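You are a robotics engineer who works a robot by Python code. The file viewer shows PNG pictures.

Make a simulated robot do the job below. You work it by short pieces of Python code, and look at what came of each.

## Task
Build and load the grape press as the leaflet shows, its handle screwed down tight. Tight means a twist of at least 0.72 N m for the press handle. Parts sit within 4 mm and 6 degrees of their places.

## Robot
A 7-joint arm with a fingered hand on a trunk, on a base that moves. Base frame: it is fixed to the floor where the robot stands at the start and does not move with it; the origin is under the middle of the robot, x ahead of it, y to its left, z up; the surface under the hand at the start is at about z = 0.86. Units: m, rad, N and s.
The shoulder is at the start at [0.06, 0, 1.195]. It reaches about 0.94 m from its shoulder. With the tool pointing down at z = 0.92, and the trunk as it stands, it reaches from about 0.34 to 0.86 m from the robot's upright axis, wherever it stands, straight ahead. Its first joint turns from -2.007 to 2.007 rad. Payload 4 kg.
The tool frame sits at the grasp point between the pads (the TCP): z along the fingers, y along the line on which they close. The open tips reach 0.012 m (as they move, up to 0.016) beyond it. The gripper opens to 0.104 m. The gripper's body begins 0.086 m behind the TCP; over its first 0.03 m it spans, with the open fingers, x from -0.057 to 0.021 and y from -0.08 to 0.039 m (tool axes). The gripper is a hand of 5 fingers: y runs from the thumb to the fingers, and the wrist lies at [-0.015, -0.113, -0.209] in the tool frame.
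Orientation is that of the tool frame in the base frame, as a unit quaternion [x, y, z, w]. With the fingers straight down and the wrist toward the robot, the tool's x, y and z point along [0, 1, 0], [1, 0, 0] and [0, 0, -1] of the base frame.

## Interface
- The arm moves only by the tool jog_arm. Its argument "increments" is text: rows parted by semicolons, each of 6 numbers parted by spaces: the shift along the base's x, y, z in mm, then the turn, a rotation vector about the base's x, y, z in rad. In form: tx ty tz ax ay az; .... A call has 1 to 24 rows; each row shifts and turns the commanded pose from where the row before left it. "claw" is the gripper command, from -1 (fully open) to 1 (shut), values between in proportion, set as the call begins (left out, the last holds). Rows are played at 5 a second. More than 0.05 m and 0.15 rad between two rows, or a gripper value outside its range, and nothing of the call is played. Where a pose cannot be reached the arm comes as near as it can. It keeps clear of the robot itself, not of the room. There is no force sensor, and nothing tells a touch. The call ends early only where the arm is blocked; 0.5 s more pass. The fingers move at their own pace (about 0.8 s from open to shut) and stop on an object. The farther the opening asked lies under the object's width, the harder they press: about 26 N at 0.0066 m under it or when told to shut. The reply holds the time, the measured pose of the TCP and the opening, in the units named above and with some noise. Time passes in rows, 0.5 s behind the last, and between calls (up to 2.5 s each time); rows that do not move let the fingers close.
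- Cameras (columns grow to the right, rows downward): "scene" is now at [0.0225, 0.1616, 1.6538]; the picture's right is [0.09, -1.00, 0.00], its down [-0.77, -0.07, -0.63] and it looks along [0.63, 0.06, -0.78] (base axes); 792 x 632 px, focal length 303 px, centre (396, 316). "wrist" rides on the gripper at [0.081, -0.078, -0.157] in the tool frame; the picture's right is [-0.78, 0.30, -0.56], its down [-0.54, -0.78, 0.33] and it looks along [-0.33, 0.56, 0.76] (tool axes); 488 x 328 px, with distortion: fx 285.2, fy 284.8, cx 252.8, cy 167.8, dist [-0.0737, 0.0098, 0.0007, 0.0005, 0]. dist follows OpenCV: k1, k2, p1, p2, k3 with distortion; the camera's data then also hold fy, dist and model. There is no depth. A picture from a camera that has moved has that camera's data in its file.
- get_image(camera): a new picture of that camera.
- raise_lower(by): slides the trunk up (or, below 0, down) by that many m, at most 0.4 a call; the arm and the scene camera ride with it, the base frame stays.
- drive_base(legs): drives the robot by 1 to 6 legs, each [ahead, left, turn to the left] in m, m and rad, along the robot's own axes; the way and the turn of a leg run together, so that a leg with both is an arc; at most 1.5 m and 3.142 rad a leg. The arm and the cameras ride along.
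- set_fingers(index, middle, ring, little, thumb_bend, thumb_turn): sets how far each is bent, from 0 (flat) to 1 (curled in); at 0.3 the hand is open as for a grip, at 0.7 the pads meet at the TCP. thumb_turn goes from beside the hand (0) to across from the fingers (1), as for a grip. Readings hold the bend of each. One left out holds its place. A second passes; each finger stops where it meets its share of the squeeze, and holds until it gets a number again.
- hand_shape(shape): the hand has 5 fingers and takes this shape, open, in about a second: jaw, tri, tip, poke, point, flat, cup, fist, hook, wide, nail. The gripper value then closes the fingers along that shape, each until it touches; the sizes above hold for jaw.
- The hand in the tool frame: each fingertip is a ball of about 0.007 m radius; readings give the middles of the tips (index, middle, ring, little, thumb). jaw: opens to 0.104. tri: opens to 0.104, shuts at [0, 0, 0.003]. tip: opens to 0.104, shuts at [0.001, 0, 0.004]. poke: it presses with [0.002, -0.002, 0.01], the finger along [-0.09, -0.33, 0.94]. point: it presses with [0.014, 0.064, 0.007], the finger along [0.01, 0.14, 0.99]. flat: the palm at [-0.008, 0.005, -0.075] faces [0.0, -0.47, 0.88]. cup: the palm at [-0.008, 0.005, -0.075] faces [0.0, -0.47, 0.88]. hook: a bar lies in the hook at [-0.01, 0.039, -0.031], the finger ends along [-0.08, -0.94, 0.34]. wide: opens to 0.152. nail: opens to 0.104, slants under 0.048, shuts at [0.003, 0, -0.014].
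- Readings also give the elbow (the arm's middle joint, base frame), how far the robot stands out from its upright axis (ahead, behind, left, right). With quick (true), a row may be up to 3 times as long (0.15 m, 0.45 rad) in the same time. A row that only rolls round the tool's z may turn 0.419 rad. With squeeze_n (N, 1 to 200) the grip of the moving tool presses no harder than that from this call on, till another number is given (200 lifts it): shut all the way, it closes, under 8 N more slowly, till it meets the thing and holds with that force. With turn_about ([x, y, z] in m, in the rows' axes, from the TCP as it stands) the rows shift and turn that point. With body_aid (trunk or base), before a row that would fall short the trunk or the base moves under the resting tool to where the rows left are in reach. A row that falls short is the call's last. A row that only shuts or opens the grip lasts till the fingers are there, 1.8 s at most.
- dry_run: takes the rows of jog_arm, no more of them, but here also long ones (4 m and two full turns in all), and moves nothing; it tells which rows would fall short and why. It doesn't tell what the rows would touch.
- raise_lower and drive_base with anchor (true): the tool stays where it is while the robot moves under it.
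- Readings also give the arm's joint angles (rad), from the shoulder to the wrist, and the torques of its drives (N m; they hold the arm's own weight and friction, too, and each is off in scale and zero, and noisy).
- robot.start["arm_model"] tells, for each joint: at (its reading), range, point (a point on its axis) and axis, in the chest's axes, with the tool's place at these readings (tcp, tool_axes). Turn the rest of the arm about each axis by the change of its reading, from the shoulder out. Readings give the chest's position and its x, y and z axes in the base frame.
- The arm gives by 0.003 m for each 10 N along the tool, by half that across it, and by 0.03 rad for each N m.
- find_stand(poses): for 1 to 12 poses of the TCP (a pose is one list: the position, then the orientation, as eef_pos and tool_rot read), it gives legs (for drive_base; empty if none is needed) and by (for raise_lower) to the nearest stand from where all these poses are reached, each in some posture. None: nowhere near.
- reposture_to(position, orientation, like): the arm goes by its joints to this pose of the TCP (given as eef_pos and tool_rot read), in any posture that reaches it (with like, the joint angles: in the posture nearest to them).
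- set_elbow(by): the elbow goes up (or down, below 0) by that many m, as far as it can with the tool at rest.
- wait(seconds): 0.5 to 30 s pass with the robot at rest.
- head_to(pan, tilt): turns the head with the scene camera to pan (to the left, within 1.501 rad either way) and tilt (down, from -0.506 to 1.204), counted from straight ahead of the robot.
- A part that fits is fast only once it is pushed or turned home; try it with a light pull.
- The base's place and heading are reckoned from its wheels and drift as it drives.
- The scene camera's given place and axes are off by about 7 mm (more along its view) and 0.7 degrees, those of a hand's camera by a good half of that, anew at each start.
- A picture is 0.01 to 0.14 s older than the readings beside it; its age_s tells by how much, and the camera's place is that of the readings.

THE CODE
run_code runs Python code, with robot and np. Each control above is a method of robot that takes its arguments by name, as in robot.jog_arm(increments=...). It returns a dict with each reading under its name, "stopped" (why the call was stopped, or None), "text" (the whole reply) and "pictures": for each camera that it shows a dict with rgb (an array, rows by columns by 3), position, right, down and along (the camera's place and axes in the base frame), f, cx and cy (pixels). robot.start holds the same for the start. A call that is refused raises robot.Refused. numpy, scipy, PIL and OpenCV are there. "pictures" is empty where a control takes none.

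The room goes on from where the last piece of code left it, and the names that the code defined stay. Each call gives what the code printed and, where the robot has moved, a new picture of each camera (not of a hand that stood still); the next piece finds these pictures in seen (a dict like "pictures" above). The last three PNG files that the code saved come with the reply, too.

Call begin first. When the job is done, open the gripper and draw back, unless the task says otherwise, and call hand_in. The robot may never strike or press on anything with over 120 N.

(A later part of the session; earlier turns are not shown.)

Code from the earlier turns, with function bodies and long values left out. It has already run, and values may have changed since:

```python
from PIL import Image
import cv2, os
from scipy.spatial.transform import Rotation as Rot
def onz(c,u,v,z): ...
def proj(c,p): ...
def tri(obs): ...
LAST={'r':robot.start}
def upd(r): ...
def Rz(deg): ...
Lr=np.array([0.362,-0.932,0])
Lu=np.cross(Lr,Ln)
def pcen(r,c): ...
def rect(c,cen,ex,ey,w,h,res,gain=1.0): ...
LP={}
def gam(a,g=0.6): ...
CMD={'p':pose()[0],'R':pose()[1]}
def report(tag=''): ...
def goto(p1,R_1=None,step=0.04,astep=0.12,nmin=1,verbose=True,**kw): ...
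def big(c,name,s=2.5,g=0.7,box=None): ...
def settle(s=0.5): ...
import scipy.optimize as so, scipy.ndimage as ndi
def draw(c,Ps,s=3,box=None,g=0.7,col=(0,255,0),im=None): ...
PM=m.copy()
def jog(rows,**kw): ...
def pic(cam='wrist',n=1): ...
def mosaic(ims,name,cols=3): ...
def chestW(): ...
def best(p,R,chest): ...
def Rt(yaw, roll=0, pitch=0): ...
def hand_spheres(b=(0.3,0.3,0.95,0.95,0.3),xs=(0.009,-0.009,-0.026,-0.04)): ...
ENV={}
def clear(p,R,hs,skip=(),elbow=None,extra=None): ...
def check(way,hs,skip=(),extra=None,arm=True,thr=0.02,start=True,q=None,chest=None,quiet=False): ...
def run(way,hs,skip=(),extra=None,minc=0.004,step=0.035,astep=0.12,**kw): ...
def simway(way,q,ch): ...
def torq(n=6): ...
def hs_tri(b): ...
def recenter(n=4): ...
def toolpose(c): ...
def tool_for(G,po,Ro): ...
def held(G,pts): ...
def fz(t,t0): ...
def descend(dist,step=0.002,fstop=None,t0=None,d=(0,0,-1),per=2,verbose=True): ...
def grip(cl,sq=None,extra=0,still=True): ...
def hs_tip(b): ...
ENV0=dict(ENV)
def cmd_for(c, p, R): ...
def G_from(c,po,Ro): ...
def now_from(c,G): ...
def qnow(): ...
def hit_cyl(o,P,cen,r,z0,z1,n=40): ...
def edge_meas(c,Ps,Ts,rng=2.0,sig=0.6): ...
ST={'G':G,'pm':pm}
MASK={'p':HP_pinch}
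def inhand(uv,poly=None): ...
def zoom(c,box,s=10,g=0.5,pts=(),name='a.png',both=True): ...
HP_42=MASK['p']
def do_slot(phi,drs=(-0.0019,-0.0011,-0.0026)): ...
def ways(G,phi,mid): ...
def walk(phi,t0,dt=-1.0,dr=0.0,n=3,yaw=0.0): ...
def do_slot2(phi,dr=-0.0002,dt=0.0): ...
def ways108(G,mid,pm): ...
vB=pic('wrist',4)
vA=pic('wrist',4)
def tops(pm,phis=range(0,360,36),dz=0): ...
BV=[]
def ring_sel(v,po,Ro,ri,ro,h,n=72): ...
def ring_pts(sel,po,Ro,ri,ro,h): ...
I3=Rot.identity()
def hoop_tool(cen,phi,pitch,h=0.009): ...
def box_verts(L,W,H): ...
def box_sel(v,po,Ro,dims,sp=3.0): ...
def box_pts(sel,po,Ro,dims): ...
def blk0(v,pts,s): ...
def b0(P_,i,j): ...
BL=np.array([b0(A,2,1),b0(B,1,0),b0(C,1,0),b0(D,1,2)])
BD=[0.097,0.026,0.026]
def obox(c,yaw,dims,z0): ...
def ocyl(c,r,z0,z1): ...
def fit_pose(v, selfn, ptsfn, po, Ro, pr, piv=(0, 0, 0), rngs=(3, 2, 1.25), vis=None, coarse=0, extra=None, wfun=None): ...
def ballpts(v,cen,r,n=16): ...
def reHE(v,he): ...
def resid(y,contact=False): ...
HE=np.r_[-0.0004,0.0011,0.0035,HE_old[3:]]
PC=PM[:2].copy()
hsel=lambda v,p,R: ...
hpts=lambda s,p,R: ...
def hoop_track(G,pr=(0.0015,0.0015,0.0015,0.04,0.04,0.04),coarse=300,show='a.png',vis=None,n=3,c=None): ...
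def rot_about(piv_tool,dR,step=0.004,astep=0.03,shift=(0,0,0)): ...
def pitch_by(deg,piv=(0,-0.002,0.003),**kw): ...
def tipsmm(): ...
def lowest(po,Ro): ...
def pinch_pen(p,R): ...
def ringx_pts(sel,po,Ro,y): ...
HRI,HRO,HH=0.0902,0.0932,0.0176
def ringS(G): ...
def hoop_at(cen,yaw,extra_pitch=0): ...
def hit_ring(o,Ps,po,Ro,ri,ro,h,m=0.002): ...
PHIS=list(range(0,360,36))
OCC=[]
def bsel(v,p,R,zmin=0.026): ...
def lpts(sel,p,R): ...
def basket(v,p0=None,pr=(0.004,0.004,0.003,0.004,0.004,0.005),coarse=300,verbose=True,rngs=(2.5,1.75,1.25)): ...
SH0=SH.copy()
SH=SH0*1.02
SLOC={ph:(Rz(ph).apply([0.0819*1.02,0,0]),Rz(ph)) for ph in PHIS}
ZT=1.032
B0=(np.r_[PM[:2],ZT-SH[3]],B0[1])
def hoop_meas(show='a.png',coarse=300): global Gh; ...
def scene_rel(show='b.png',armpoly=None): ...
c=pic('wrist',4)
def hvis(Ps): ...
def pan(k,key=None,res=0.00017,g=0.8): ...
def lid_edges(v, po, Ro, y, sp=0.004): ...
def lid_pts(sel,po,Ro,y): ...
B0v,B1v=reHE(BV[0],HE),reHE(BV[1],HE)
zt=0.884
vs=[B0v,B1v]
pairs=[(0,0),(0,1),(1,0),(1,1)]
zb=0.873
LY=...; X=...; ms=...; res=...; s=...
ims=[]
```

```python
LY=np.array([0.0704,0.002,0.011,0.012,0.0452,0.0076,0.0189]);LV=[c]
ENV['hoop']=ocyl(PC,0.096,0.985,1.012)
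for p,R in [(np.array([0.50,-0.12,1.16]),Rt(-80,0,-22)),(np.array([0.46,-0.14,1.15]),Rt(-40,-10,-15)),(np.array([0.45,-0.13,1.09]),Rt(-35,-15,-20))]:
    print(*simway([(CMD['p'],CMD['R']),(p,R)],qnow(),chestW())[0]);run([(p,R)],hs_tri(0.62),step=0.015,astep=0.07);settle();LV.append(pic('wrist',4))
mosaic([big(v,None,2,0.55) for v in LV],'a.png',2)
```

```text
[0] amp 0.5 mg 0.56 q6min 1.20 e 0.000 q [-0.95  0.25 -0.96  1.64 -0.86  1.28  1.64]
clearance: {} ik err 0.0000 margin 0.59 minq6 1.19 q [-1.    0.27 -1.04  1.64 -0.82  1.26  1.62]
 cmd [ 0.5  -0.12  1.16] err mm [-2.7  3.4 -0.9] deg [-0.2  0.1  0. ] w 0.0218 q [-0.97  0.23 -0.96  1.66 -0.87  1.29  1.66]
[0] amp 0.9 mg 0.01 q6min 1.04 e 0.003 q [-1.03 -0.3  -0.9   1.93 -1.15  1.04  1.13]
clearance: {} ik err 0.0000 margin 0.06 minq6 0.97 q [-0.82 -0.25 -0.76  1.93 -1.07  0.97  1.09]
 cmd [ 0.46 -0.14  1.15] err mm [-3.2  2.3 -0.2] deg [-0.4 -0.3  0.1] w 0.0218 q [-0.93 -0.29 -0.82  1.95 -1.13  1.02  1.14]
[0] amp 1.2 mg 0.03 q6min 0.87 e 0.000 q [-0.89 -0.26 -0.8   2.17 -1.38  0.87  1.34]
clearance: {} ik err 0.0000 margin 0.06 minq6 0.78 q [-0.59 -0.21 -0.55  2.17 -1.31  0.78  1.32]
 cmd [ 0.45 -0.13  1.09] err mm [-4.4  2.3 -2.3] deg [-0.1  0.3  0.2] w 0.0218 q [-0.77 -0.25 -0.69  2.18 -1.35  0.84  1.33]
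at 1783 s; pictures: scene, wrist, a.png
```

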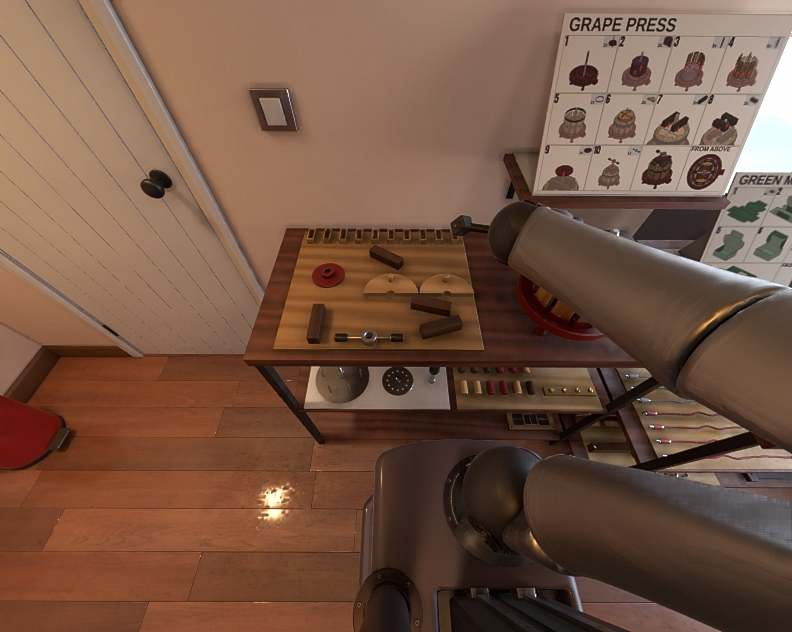

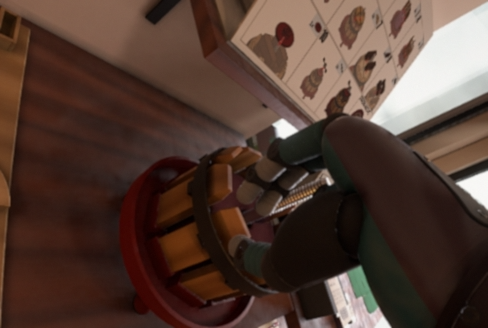

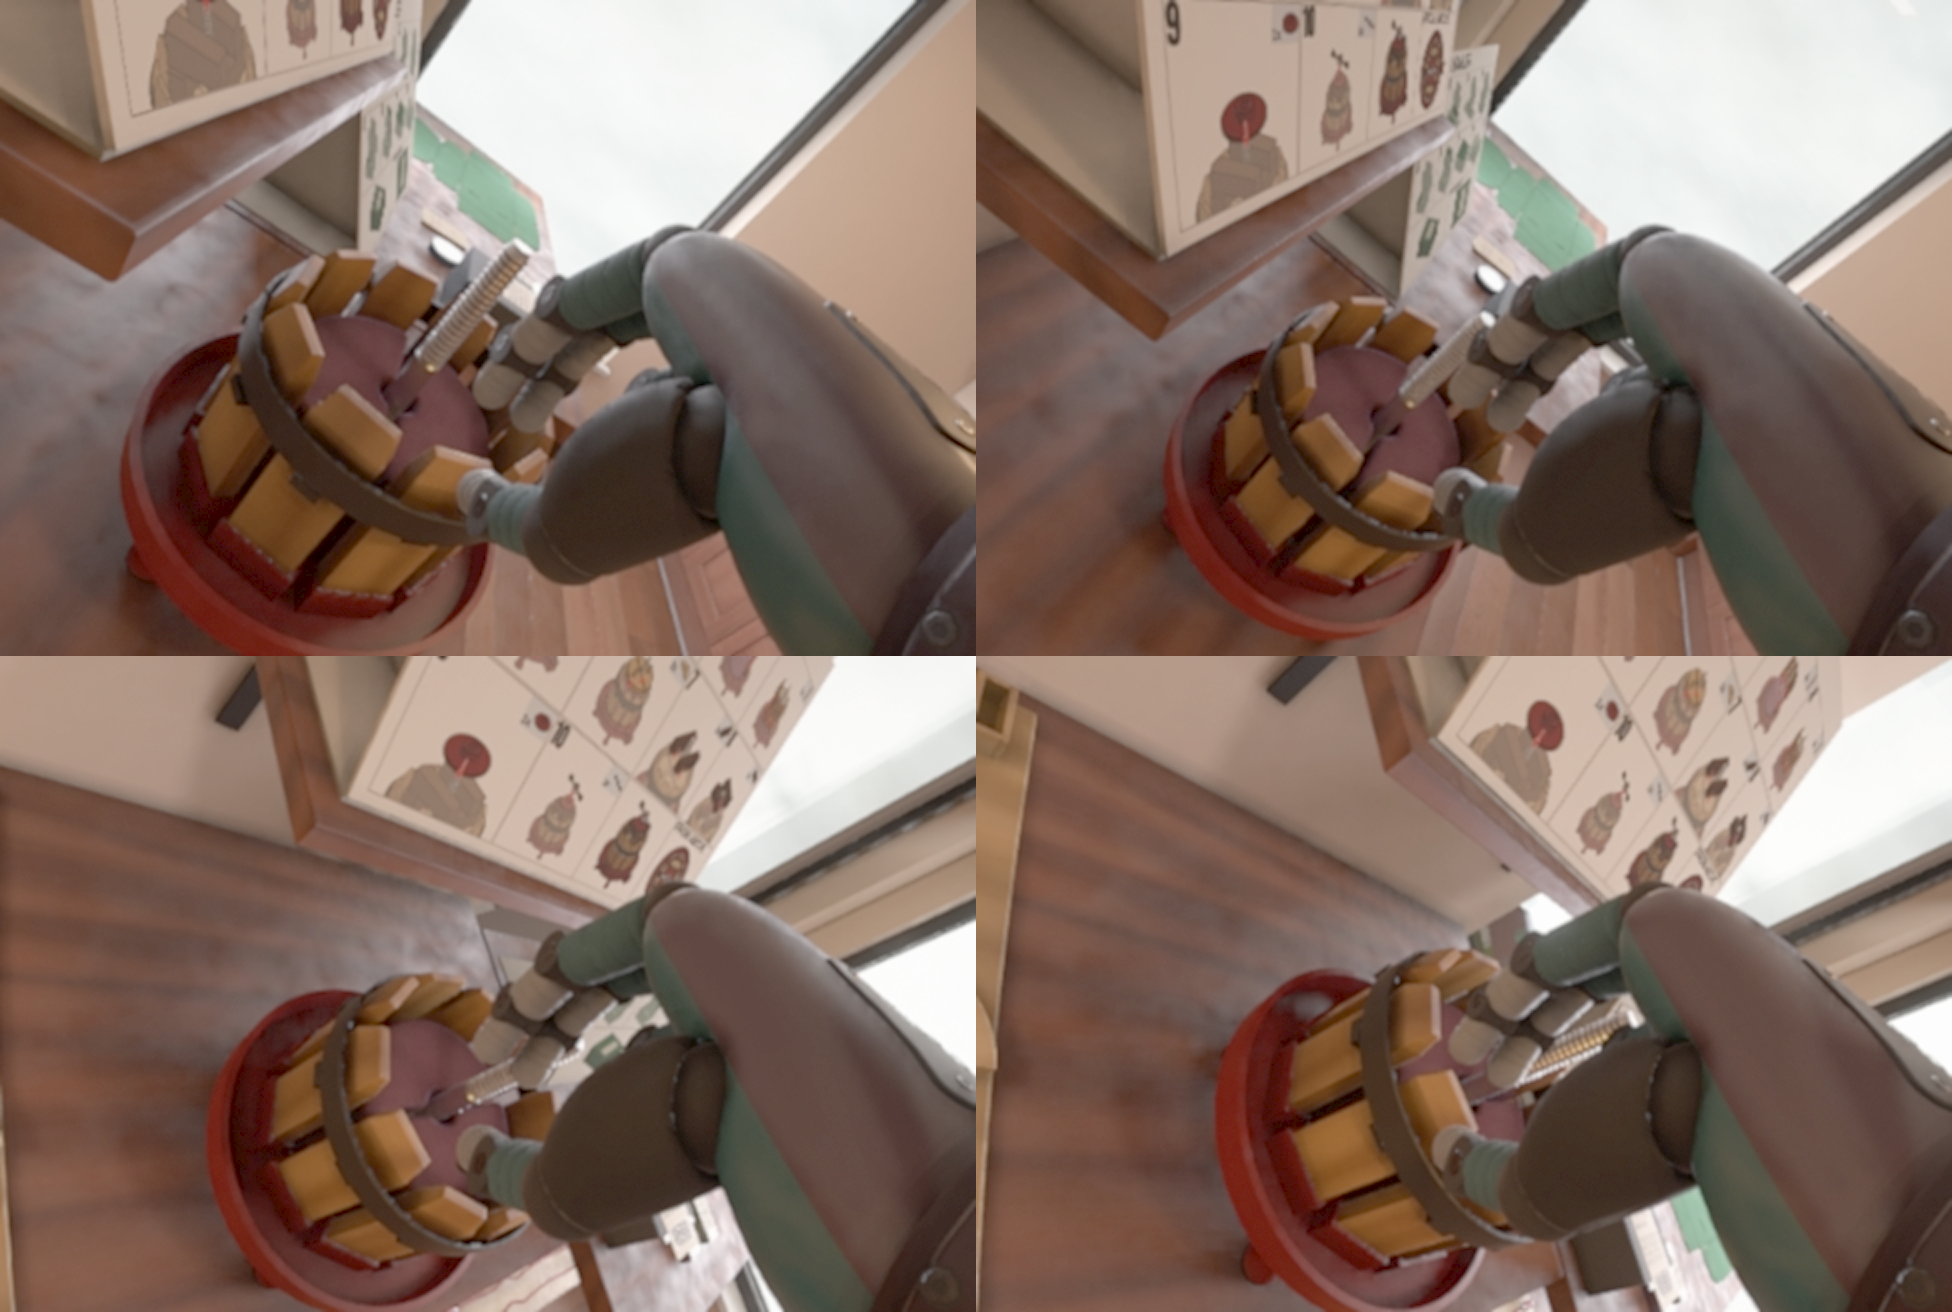

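```python
f2=lambda u,w:((u+.5)/2-.5,(w+.5)/2-.5)
print(tri([(LV[0],*f2(136,233)),(LV[1],*f2(195,305)),(LV[2],*f2(318,159)),(LV[3],*f2(437,99))]))
print(tri([(LV[0],*f2(115,280)),(LV[1],*f2(181,342)),(LV[2],*f2(299,187)),(LV[3],*f2(411,116))]))
print('leaflet corner',tri([(LV[0],*f2(113,152)),(LV[1],*f2(196,250)),(LV[2],*f2(347,140)),(LV[3],*f2(460,79))]))
def set_scale(s_,top=1.034):
    global SH,SLOC,B0,ZT
    SH=SH0*s_;SLOC={ph:(Rz(ph).apply([0.0819*s_,0,0]),Rz(ph)) for ph in PHIS};ZT=top;B0=(np.r_[PM[:2],ZT-SH[3]],B0[1])
set_scale(1.01);OCC[:]=[];rows=[]
for v in LV+[reHE(vA,HE),reHE(vB,HE)]:
    OCC[:]=[lambda o,Ps: hit_ring(o,Ps,np.r_[PM[:2],0.994],I3,HRI,HRO,HH,m=0.005)] if any(v is w for w in LV) else []
    pb,Rb,Ps=basket(v,pr=(0.006,0.006,0.006,0.004,0.004,0.005));rows.append((v['position'],pb+[0,0,0.1]))
Cc=np.array([r[0] for r in rows]);Pf=np.array([r[1] for r in rows])
s=so.least_squares(lambda x:(Cc+x[0]*(Pf-Cc)-x[1:4]).ravel(),[1,0.49,-0.28,1.0]);print(s.x,np.round(s.fun.reshape(-1,3)*1000,1))
OCC[:]=[lambda o,Ps: hit_ring(o,Ps,np.r_[PM[:2],0.994],I3,HRI,HRO,HH,m=0.004)]
```

```text
(array([ 0.6099, -0.1413,  1.0962]), [array([-2.4, -3.5]), array([-0.5,  0.8]), array([0.6, 4.6]), array([ 0.3, -3. ])])
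(array([ 0.6071, -0.1386,  1.0809]), [array([0.5, 0.6]), array([ 0.7, -1.9]), array([-0.8,  1.5]), array([-0.4, -1.2])])
leaflet corner (array([ 0.6267, -0.1575,  1.1029]), [array([ 0.6, -1.7]), array([-2.1,  0.9]), array([0.2, 1.1]), array([ 0.9, -0.2])])
  basket shift mm [-4.2 -0.1  0.4] rot [ 0.01  0.61 -0.92] (350, 473, 0.58)
  basket shift mm [-4.3 -1.9 -3.4] rot [ 0.08  0.83 -0.84] (233, 315, 0.58)
  basket shift mm [-2.1 -0.1  1.6] rot [ 1.04  0.68 -0.1 ] (224, 295, 0.59)
  basket shift mm [-2.8 -1.6  0. ] rot [0.52 0.55 0.06] (197, 257, 0.56)
  basket shift mm [-0.8 -0.6  0.9] rot [-0.43 -0.42  0.07] (586, 648, 0.49)
  basket shift mm [-1.5 -2.1  0.9] rot [-0.16  0.29 -0.01] (535, 654, 0.47)
[ 0.9983  0.4913 -0.2785  1.0113] [[-1.5  1.   0.2]
 [-1.6 -0.7 -3.4]
 [ 0.5  1.2  1.5]
 [-0.3 -0.4 -0.2]
 [ 1.7  0.1  1. ]
 [ 1.1 -1.3  1. ]]
at 1783 s; pictures: none, as the robot has not moved
```

```python
PM[:2]=[0.4925,-0.2785];PC=PM[:2].copy();set_scale(1.01,1.0345);PYAW=PM[3];ZM=0.9895
for k in [k for k in ENV if k.startswith('st')]: ENV.pop(k);ENV0.pop(k,None)
for ph in PHIS:
    a=np.radians(ph)+PYAW;u=np.array([np.cos(a),np.sin(a)])
    f1=obox(PC+u*0.0827,a,(0.0121,0.0397,0.108),0.9113);f2_=obox(PC+u*0.0802,a,(0.0071,0.035,0.1232),0.9113)
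    ENV[f'st{ph}']=(lambda f,g:(lambda Q:np.minimum(f(Q),g(Q))))(f1,f2_)
ENV['rod']=ocyl(PC,0.0085,0.9,1.112);ENV['mash']=ocyl(PC,0.070,0.9,ZM);ENV['ledge']=obox((0.608+0.11,-0.138-0.25),0,(0.22,0.5,0.02),1.080)
ENV['hoop']=(lambda Q:np.hypot(np.maximum(np.abs(np.linalg.norm(Q[:,:2]-PC,axis=1)-0.093)-0.002,0),np.maximum(np.abs(Q[:,2]-1.004)-0.009,0)))
ENV['table']=(lambda f:(lambda Q:f(Q+[0,0,0.007])))(ENV['table'])
for i in range(4): ENV[f'b{i}']=obox(BL[i],BL[i][2],BD,0.873)
ENV['lid0']=obox((0.565,0.155),0,(0.07,0.141,0.012),0.873);ENV['lid1']=obox((0.564,0.009),0,(0.07,0.141,0.012),0.873)
ENV['knob0']=ocyl((0.5735,0.155),0.008,0.873,0.904);ENV['knob1']=ocyl((0.572,0.009),0.008,0.873,0.904)
def lid_tool(po,Ro,yawrel=90,roll=0,pitch=0,h=0.011,y0=0.0):
    R=Ro*Rt(yawrel,roll,pitch);return po+Ro.apply([LY[4],0,LY[3]+h])-R.apply([0,y0,0.0035]),R
def lidS(G):
    P_=[[0.064*np.cos(a),0.064*np.sin(a),0.006,0.0064] for a in np.radians(np.linspace(-82,82,24))]+[[0.0084,y,0.006,0.0064] for y in (-0.055,-0.04,-0.027,-0.017,0.017,0.027,0.04,0.055)]+[[0.0174,0,0.006,0.0064]]
    return held(G,P_)
far=(np.r_[PC,ZM],Rot.from_rotvec([0,0,PYAW]));near=(np.r_[PC,ZM],Rot.from_rotvec([0,0,PYAW+np.pi]))
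ch=chestW()
for nm,tg in(('far',far),('near',near)):
    for yr in (80,90,100):
        for b,shp in((0.66,hs_tri),(0.6,hs_tri),(0.6,hs_tip)):
            p,R=lid_tool(*tg,yr);d=clear(p,R,shp(b));print(nm,yr,shp.__name__,b,{k:(round(v[0]*1000),str(v[1])) for k,v in d.items() if v[0]<0.014 and k!='mash'},best(p,R,ch) if b==0.66 else '')
p,R=lid_tool(np.array([0.5283,0.155,0.873]),I3);print(best(p,R,ch))
```

```text
far 80 hs_tri 0.66 {'ledge': (8, 'palm'), 'st0': (6, 'ring'), 'st36': (1, 'middle')} ('ok margin 0.31', array([ 0.97,  0.96,  0.71,  0.82,  0.06,  1.69, -1.84]))
far 80 hs_tri 0.6 {'ledge': (8, 'palm'), 'st0': (6, 'ring'), 'st36': (-2, 'middle')} 
far 80 hs_tip 0.6 {'ledge': (8, 'palm'), 'st0': (6, 'ring'), 'st36': (7, 'index')} 
far 90 hs_tri 0.66 {'ledge': (12, 'palm'), 'st0': (8, 'ring'), 'st36': (4, 'middle')} ('ok margin 0.18', array([ 0.92,  1.02,  0.74,  0.71, -0.02,  1.83, -1.95]))
far 90 hs_tri 0.6 {'ledge': (12, 'palm'), 'st0': (8, 'ring'), 'st36': (2, 'middle')} 
far 90 hs_tip 0.6 {'ledge': (12, 'palm'), 'st0': (8, 'ring'), 'st36': (9, 'ring')} 
far 100 hs_tri 0.66 {'rod': (13, 'palm'), 'st0': (9, 'ring'), 'st36': (8, 'ring')} ('ok margin 0.05', array([ 0.86,  1.07,  0.74,  0.6 , -0.09,  1.96, -2.08]))
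far 100 hs_tri 0.6 {'rod': (13, 'palm'), 'st0': (9, 'ring'), 'st36': (7, 'middle'), 'st324': (13, 'thumb')} 
far 100 hs_tip 0.6 {'rod': (13, 'palm'), 'st0': (9, 'ring'), 'st36': (8, 'ring'), 'st324': (13, 'thumb')} 
near 80 hs_tri 0.66 {'st180': (6, 'ring'), 'st216': (1, 'middle')} ('ok margin 0.96', array([-0.55,  0.9 , -1.53,  1.69,  0.44,  0.98,  0.83]))
near 80 hs_tri 0.6 {'st180': (6, 'ring'), 'st216': (-2, 'middle')} 
near 80 hs_tip 0.6 {'st180': (6, 'ring'), 'st216': (7, 'index')} 
near 90 hs_tri 0.66 {'st180': (8, 'ring'), 'st216': (4, 'middle')} ('ok margin 0.90', array([-0.57,  0.84, -1.53,  1.76,  0.48,  0.86,  0.64]))
near 90 hs_tri 0.6 {'st180': (8, 'ring'), 'st216': (2, 'middle')} 
near 90 hs_tip 0.6 {'st180': (8, 'ring'), 'st216': (9, 'ring')} 
near 100 hs_tri 0.66 {'rod': (13, 'palm'), 'st180': (9, 'ring'), 'st216': (8, 'ring')} ('ok margin 0.84', array([-0.59,  0.76, -1.51,  1.81,  0.51,  0.75,  0.45]))
near 100 hs_tri 0.6 {'rod': (13, 'palm'), 'st144': (13, 'thumb'), 'st180': (9, 'ring'), 'st216': (7, 'middle')} 
near 100 hs_tip 0.6 {'rod': (13, 'palm'), 'st144': (13, 'thumb'), 'st180': (9, 'ring'), 'st216': (8, 'ring')} 
('ok margin 1.09', array([ 0.42,  0.91,  0.81,  1.41,  0.04,  0.92, -1.47]))
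at 1783 s; pictures: none, as the robot has not moved
```

```python
L0=(np.array([0.5283,0.155,0.873]),I3);pg,Rg=lid_tool(*L0,95);Gl=(Rg.inv().apply(L0[0]-pg),Rg.inv())
wayA=[(np.array([0.50,-0.06,1.10]),Rt(-25,-15,-10)),(np.array([0.57,0.04,1.07]),Rt(-10,-15)),(np.array([0.58,0.12,1.04]),Rt(40,-15)),(pg+[0,0,0.06],Rg),(pg,Rg)]
print(*simway([(CMD['p'],CMD['R'])]+wayA,qnow(),chestW())[0],sep='\n');check(wayA,hs_tri(0.6),thr=0.03,skip=('knob0',));qp=simway([(CMD['p'],CMD['R'])]+wayA,qnow(),chestW())[1]
def farway(G):
    return [tool_for(G,np.array(p),R) for p,R in [(L0[0]+[0,0,0.07],I3),([0.47,0.10,1.0],I3),([0.46,-0.05,1.125],I3),([0.47,-0.2,1.125],I3),(far[0]+[0.004,0,0.135],far[1]),(far[0]+[0.003,0,0.06],far[1]),far]]
for dz in (0,0.1,0.18):
    ch=chestW()+[0,0,dz];print('trunk +',dz);w=farway(Gl);print(*simway([(pg,Rg)]+w,qp,ch)[0],sep='\n');check([(pg+[0,0,0.05],Rg)]+w,hs_tri(0.66),extra=lidS(Gl),skip=('knob0','lid0','mash'),start=False,q=qp,chest=ch,thr=0.03)
```

```text
[0] amp 1.0 mg 0.10 q6min 0.78 e 0.000 q [-0.88 -0.04 -0.76  1.92 -0.9   0.78  0.94]
[1] amp 0.9 mg 0.31 q6min 0.72 e 0.000 q [-0.76  0.29 -0.64  1.65 -0.37  0.74  0.48]
[2] amp 1.2 mg 0.56 q6min 0.49 e 0.000 q [-0.27  0.27 -0.1   1.71  0.31  0.51 -0.83]
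[3] amp 1.4 mg 0.60 q6min 0.54 e 0.000 q [ 0.07  0.7   0.23  1.32  0.54  1.18 -1.77]
[4] amp 0.8 mg 0.84 q6min 1.07 e 0.000 q [ 0.07  0.79  0.23  1.36  0.55  1.07 -1.85]
clearance: {'lid0': (3, 'index', 4), 'table': (16, 'index', 4)} ik err 0.0000 margin 0.09 minq6 0.49 q [ 0.19  0.81  0.42  1.36  0.4   1.03 -1.76]
trunk + 0
[0] amp 0.8 mg 0.81 q6min 1.09 e 0.000 q [ 0.07  0.69  0.23  1.31  0.54  1.2  -1.76]
[1] amp 1.2 mg 0.70 q6min 1.21 e 0.000 q [ 0.19  0.46  0.22  1.48  0.57  1.31 -1.83]
[2] amp 1.0 mg 0.21 q6min 1.34 e 0.000 q [ 0.43  0.44  0.14  1.14  0.55  1.79 -1.89]
[3] amp 1.4 mg 0.01 q6min 1.81 e 0.021 q [ 0.65  0.71  0.17  0.72  0.47  2.   -2.01]
[4] amp 7.2 mg 0.01 q6min 2.00 e 0.141 q [ 0.62  1.21  0.43  0.04  0.25  2.   -1.86]
[5] amp 6.4 mg 0.01 q6min 2.00 e 0.130 q [ 0.77  1.02  0.51  0.43  0.15  2.   -2.01]
[6] amp 1.7 mg 0.01 q6min 1.90 e 0.017 q [ 0.83  1.    0.51  0.66  0.12  1.9  -2.09]
clearance: {'rod': (2, 'held', 6), 'st0': (4, 'held', 6), 'st36': (5, 'held', 6), 'st324': (5, 'held', 6), 'st72': (6, 'held', 6), 'st288': (6, 'held', 6), 'st252': (14, 'held', 6), 'st108': (14, 'held', 6), 'ledge': (15, 'palm', 6), 'hoop': (20, 'held', 6), 'leaflet': (29, 'palm', 6)} ik err 0.1393 margin 0.01 minq6 1.16 q [ 0.9   1.05  0.75  0.66 -0.05  1.9  -2.01]
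trunk + 0.1
[0] amp 1.1 mg 0.98 q6min 0.93 e 0.000 q [ 0.07  0.84  0.23  1.38  0.56  1.02 -1.89]
[1] amp 1.3 mg 0.91 q6min 1.03 e 0.000 q [ 0.2   0.6   0.24  1.6   0.58  1.1  -1.97]
[2] amp 0.8 mg 0.44 q6min 1.12 e 0.000 q [ 0.44  0.48  0.16  1.37  0.52  1.56 -2.03]
[3] amp 1.2 mg 0.20 q6min 1.58 e 0.000 q [ 0.63  0.71  0.09  1.01  0.46  1.81 -2.18]
[4] amp 2.6 mg 0.01 q6min 1.84 e 0.012 q [ 0.69  0.99  0.1   0.53  0.45  2.   -2.14]
[5] amp 1.2 mg 0.01 q6min 1.85 e 0.001 q [ 0.69  1.    0.09  0.72  0.42  1.85 -2.25]
[6] amp 0.7 mg 0.18 q6min 1.73 e 0.000 q [ 0.7   1.04  0.08  0.81  0.41  1.73 -2.32]
clearance: {'rod': (2, 'held', 6), 'st0': (4, 'held', 6), 'st36': (5, 'held', 6), 'st324': (5, 'held', 6), 'st72': (6, 'held', 6), 'st288': (6, 'held', 6), 'st252': (14, 'held', 6), 'st108': (14, 'held', 6), 'ledge': (15, 'palm', 6), 'hoop': (20, 'held', 6), 'leaflet': (29, 'palm', 6)} ik err 0.0008 margin 0.01 minq6 0.99 q [ 0.95  1.15  0.78  0.81 -0.15  1.69 -2.07]
trunk + 0.18
[0] amp 1.3 mg 0.95 q6min 0.84 e 0.000 q [ 0.08  0.99  0.24  1.37  0.58  0.91 -1.99]
[1] amp 1.6 mg 0.93 q6min 0.91 e 0.000 q [ 0.21  0.75  0.25  1.63  0.59  0.95 -2.07]
[2] amp 0.7 mg 0.62 q6min 0.97 e 0.000 q [ 0.46  0.57  0.17  1.48  0.51  1.39 -2.13]
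[3] amp 1.3 mg 0.37 q6min 1.41 e 0.000 q [ 0.64  0.77  0.1   1.14  0.44  1.64 -2.27]
[4] amp 2.2 mg 0.17 q6min 1.66 e 0.000 q [ 0.69  1.    0.08  0.72  0.42  1.84 -2.25]
[5] amp 0.7 mg 0.19 q6min 1.70 e 0.000 q [ 0.69  1.07  0.07  0.81  0.41  1.7  -2.33]
[6] amp 0.8 mg 0.33 q6min 1.60 e 0.000 q [ 0.7   1.15  0.07  0.85  0.4   1.6  -2.38]
clearance: {'rod': (2, 'held', 6), 'st0': (4, 'held', 6), 'st36': (5, 'held', 6), 'st324': (5, 'held', 6), 'st72': (6, 'held', 6), 'st288': (6, 'held', 6), 'st252': (14, 'held', 6), 'st108': (14, 'held', 6), 'ledge': (15, 'palm', 6), 'hoop': (20, 'held', 6), 'leaflet': (29, 'palm', 6)} ik err 0.0000 margin 0.20 minq6 0.88 q [ 0.96  1.27  0.8   0.85 -0.22  1.58 -2.1 ]
at 1783 s; pictures: none, as the robot has not moved
```

```python
run(wayA[:4],hs_tri(0.6),step=0.02,astep=0.09,claw=0.45)
r=upd(robot.raise_lower(by=0.18,anchor=True));print(r['stopped'],chestW());report()
settle();settle();MASK['p']=HP_42;c=pic('wrist',4)
lsel=lambda v,p,R: lid_edges(v,p,R,LY)
lpt=lambda s,p,R: lid_pts(s,p,R,LY)
po,Ro,inf,Ps=fit_pose(c,lsel,lpt,*L0,(0.004,0.004,0.004,0.005,0.005,0.02),piv=(0.03,0,0.01),coarse=400);print(po,np.degrees(Ro.as_rotvec()),inf)
uv=proj(c,Ps);zoom(c,(120,100,330,328),4,0.7,[(Ps,(0,255,0))])
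```

```text
clearance: {} ik err 0.0000 margin 0.09 minq6 0.49 q [ 0.16  0.72  0.37  1.32  0.44  1.15 -1.72]
 cmd [0.5735 0.155  0.9595] err mm [-2.7  4.4 -0.7] deg [ 0.1 -0.1  0.3] w 0.029 q [ 0.07  0.68  0.24  1.34  0.55  1.17 -1.78]
None [0.0025 0.0042 1.2227]
 cmd [0.5735 0.155  0.9595] err mm [-3.1  4.1 -2.6] deg [-0.  -0.1  0.3] w 0.029 q [ 0.08  1.    0.25  1.39  0.59  0.88 -2.01]
[0.5275 0.1586 0.8705] [-0.1224 -0.0654 -0.7974] (103, 105, 0.26)
at 1795 s; pictures: scene, wrist, a.png
```

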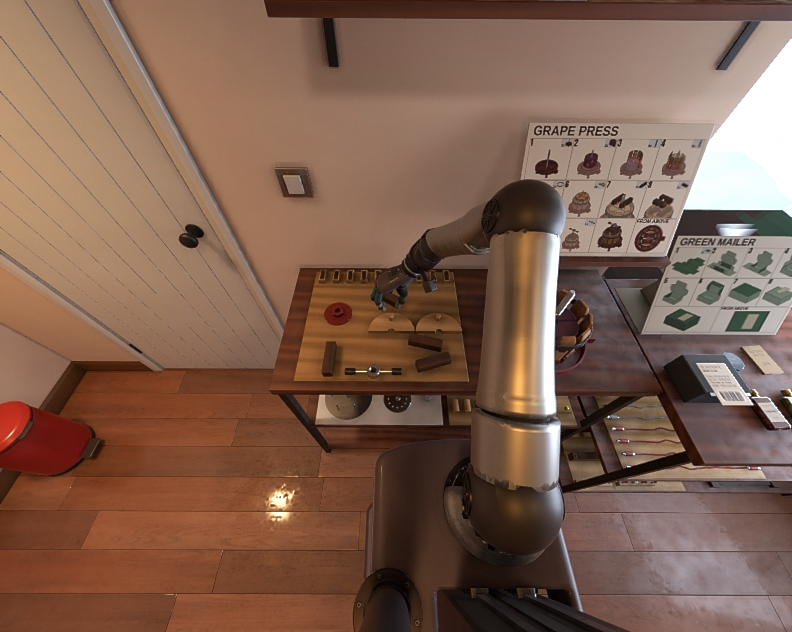

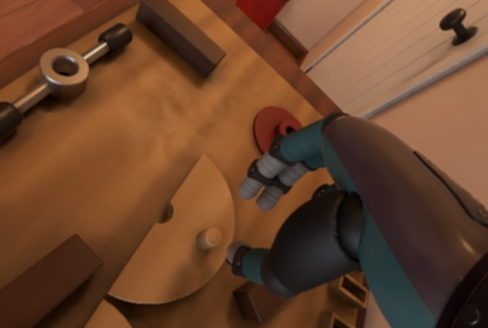

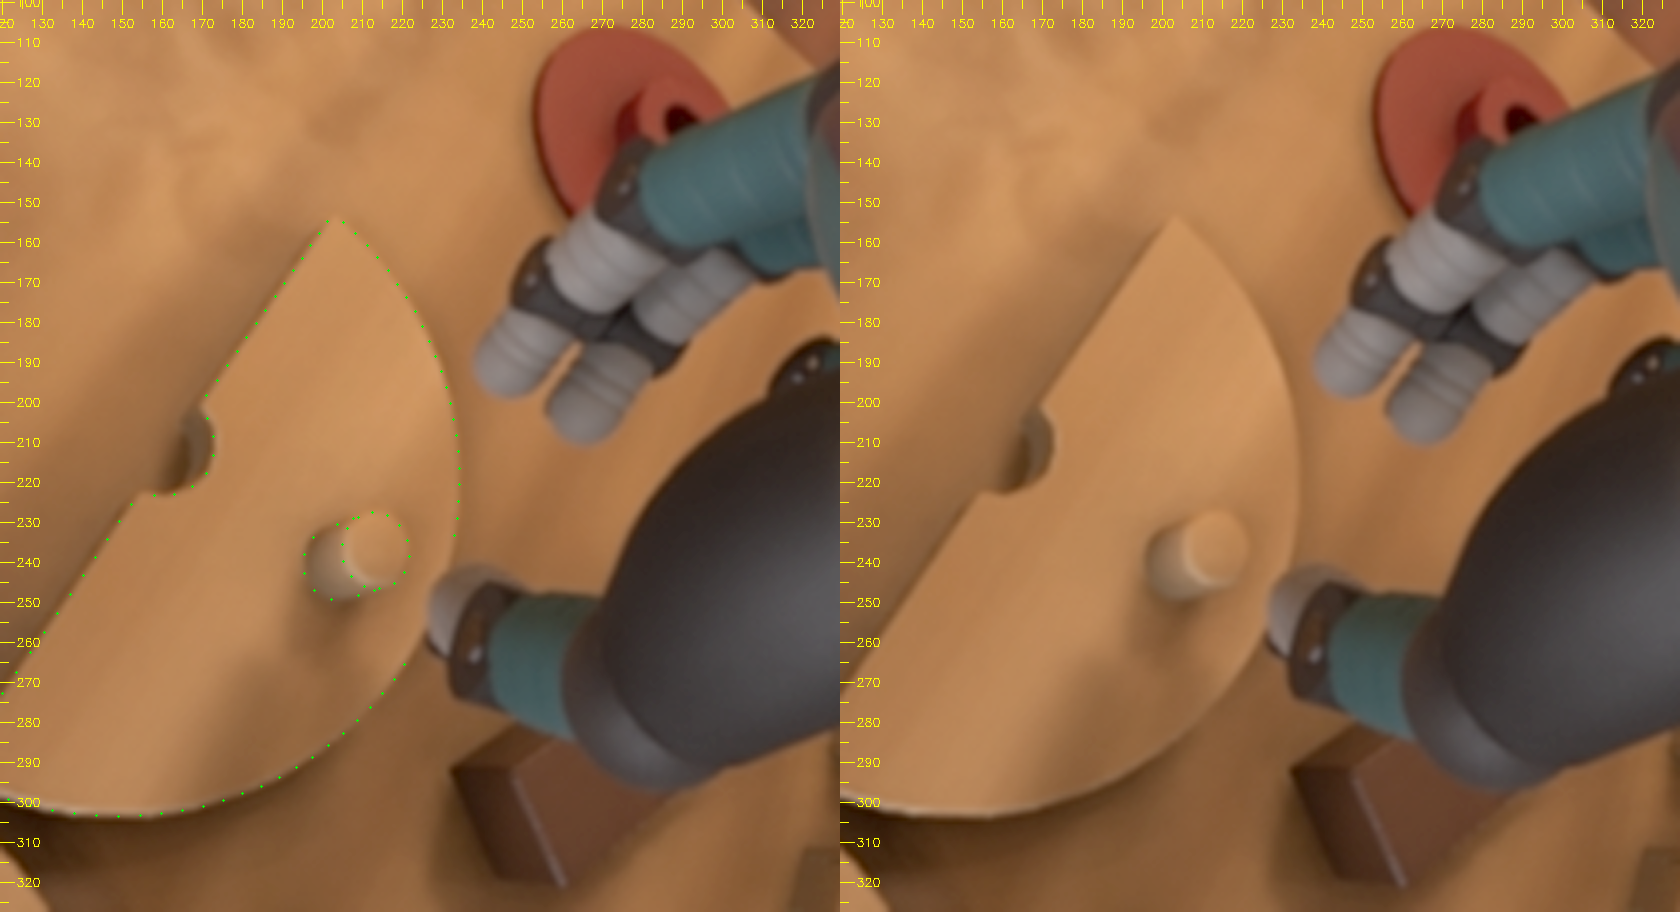

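```python
recenter(3);c=pic('wrist',3);po,Ro,inf,Ps=fit_pose(c,lsel,lpt,po,Ro,(0.002,0.002,0.002,0.003,0.003,0.01),piv=(0.03,0,0.01))
def upright(R): return Rot.from_rotvec([0,0,R.as_rotvec()[2]]) if abs(R.as_rotvec()[2])<2.5 else Rz(np.degrees(np.arctan2(*R.apply([1,0,0])[[1,0]])))
def lid_go(c,po,Ro,yr,dz,step=0.004):
    kn=po+Ro.apply([LY[4],0,LY[3]+0.011]);Ru=upright(Ro);pg,Rg=lid_tool(kn-Ru.apply([LY[4],0,LY[3]+0.011]),Ru,yr,y0=0.0015);pc,_=cmd_for(c,pg,Rg);goto(pc+[0,0,dz],Rg,step=step,astep=0.03,verbose=False);settle()
lid_go(c,po,Ro,95,0.022,0.006)
c=pic('wrist',3);po,Ro,inf,Ps=fit_pose(c,lsel,lpt,po,Ro,(0.002,0.002,0.002,0.003,0.003,0.01),piv=(0.03,0,0.01));print(po,inf)
lid_go(c,po,Ro,95,0.001);t0=torq(2)
out=descend(0.009,0.001,fstop=1.6,t0=t0,per=1)
c=pic('wrist',3);po,Ro,inf,Ps=fit_pose(c,lsel,lpt,po,Ro,(0.002,0.002,0.002,0.003,0.003,0.01),piv=(0.03,0,0.01));G=G_from(c,po,Ro);print(po,inf,'knob base in tool',G[0]+G[1].apply([LY[4],0,LY[3]]))
zoom(c,(130,90,330,300),4,0.7,[(Ps,(0,255,0))])
```

```text
recentred by [-3.2974  3.2223 -1.0278] [ 0.0264 -0.056   0.2482]
[0.5282 0.1586 0.8708] (89, 102, 0.32)
descent (mm,F,dz): [(1.0, 0.8, np.float64(1.8)), (2.0, -0.1, np.float64(0.2)), (3.0, 0.7, np.float64(1.0)), (4.0, 2.7, np.float64(2.5))]
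[0.5275 0.1582 0.8721] (90, 103, 0.28) knob base in tool [0.0004 0.0014 0.0133]
at 1802 s; pictures: scene, wrist, a.png
```

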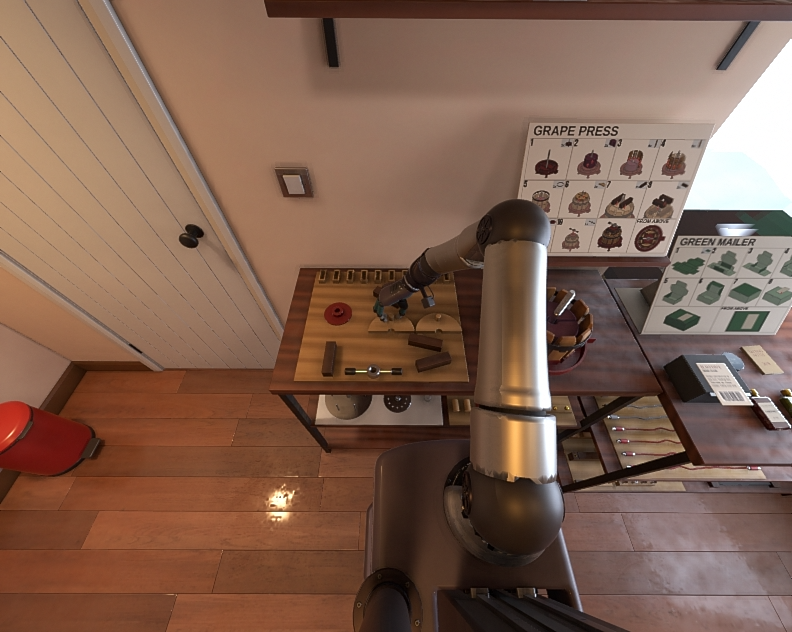

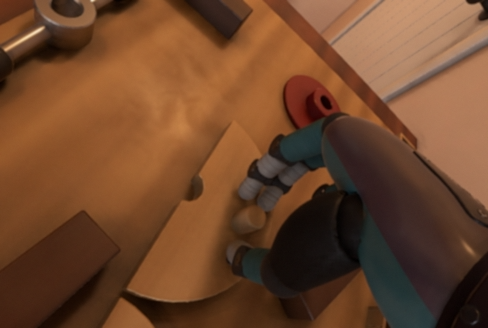

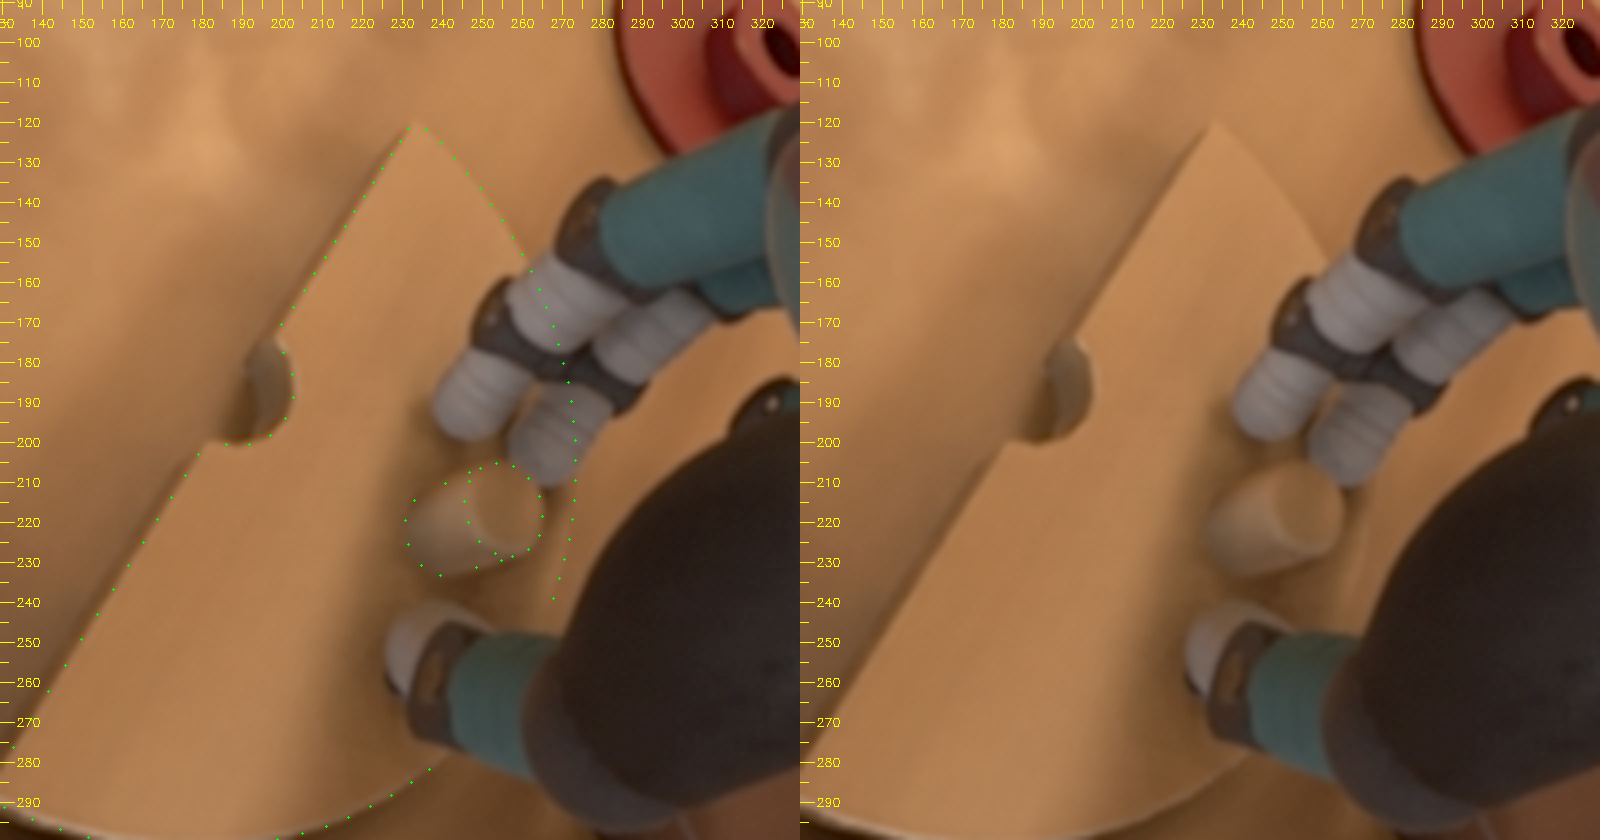

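```python
LY=LY*0.985
PALM=np.array([[488,328],[488,200],[400,128],[345,109],[325,113],[317,135],[322,185],[290,200],[268,235],[260,262],[275,290],[295,296],[358,268],[385,328]],np.int32)
def automask(c,hs=None):
    m=np.zeros((328,488),np.uint8);cv2.fillPoly(m,[PALM],1);pt,Rt_=toolpose(c);tp=c['tips'];b=LAST['r']['bend']
    Sp,lab=hand_spheres(tuple(b[:5]),xs=tuple(tp[:4,0])) if hs is None else hs
    S=[s for s,l in zip(Sp,lab) if l in('index','middle','ring','little','thumb')]+[np.r_[t,0.008] for t in tp]
    for s in S:
        w=pt+Rt_.apply(s[:3]);u=proj(c,w)[0];cv2.circle(m,(int(round(u[0])),int(round(u[1]))),int(285*s[3]/np.linalg.norm(w-c['position'])+2.5),1,-1)
    MASK['m']=cv2.dilate(m,np.ones((3,3),np.uint8));return MASK['m']
inhand_poly=inhand
def inhand(uv,poly=None):
    if poly is not None or MASK.get('m') is None: return inhand_poly(uv,poly)
    u=np.clip(np.nan_to_num(uv).round().astype(int),[0,0],[487,327]);return MASK['m'][u[:,1],u[:,0]]>0
def wpic(n=3):
    c=pic('wrist',n);c['mask']=automask(c);return c
jog([np.r_[0,0,1.2,0,0,0]]*4);settle();c=wpic();po,Ro,inf,Ps=fit_pose(c,lsel,lpt,po+[0,0,0.002],Ro,(0.002,0.002,0.002,0.003,0.003,0.01),piv=(0.03,0,0.01));G=G_from(c,po,Ro);kb=G[0]+G[1].apply([LY[4],0,LY[3]]);print(po,inf,'knob base in tool',kb)
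goto(CMD['p']+CMD['R'].apply([kb[0],kb[1]-0.0015,0]),verbose=False);G=(G[0]-[kb[0],kb[1]-0.0015,0],G[1])
grip(0.6,still=False);settle();grip(1,8);t0=torq(2);Gl=G
def lid_track(pr=(0.001,0.001,0.001,0.02,0.02,0.03),coarse=300,show='a.png',vis=None,c=None):
    global Gl
    c=wpic() if c is None else c;po,Ro,inf,Ps=fit_pose(c,lsel,lpt,*now_from(c,Gl),pr,piv=(LY[4],0,LY[3]+0.011),coarse=coarse,vis=vis);Gl=G_from(c,po,Ro);ST.update(c=c,po=po,Ro=Ro,Ph=Ps)
    print('  t',LAST['r']['time'],'lid',np.round(po,4),'normal',np.round(np.degrees(Ro.apply([0,0,1])[:2]),1),'yaw %.1f'%np.degrees(np.arctan2(*Ro.apply([1,0,0])[[1,0]])),'knob in tool',np.round((Gl[0]+Gl[1].apply([LY[4],0,LY[3]+0.011]))*1000,1),inf)
    if show: Image.fromarray(draw(c,Ps,3,None,g=0.65)).save(show)
lid_track();goto(CMD['p']+[0,0,0.008],step=0.002,verbose=False);settle();lid_track();settle(3);lid_track();print(fz(torq(2),t0),tipsmm())
Image.fromarray((ST['c']['rgb']*(1-0.5*MASK['m'][...,None])).astype(np.uint8)).resize((976,656)).save('b.png')
```

```text
[0.5275 0.1564 0.8744] (80, 86, 0.28) knob base in tool [0.0013 0.0011 0.014 ]
grip w 0.0197 [0.62, 0.62, 0.95, 0.96, 0.62, 1.0] [[9.9, 16.9, 4.0], [-9.5, 16.8, 3.9], [-25.0, -6.6, -56.0], [-37.0, -8.5, -61.6], [0.3, -17.7, 3.0]]
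grip w 0.0101 [0.68, 0.67, 1.0, 1.0, 0.66, 1.0] [[8.3, 9.6, 3.8], [-8.8, 10.9, 4.0], [-24.8, -5.3, -66.8], [-37.5, -6.0, -71.7], [0.2, -12.3, 2.0]]
  t 1811.1 lid [0.526  0.1567 0.8744] normal [-0.7  0.7] yaw -4.2 knob in tool [-0.1  0.2  3. ] (65, 68, 0.18)
  t 1813.0 lid [0.5282 0.1571 0.881 ] normal [-2.2  2.9] yaw -5.1 knob in tool [-0.4  0.1  3.4] (63, 68, 0.21)
  t 1816.0 lid [0.5285 0.1568 0.881 ] normal [-2.8  2.2] yaw -4.5 knob in tool [-0.6 -0.   3.1] (63, 68, 0.2)
0.38240219786658025 [[8, 10, 4], [-9, 11, 4], [-25, -5, -67], [-38, -6, -72], [0, -12, 2]]
at 1817 s; pictures: scene, wrist, a.png, b.png
```

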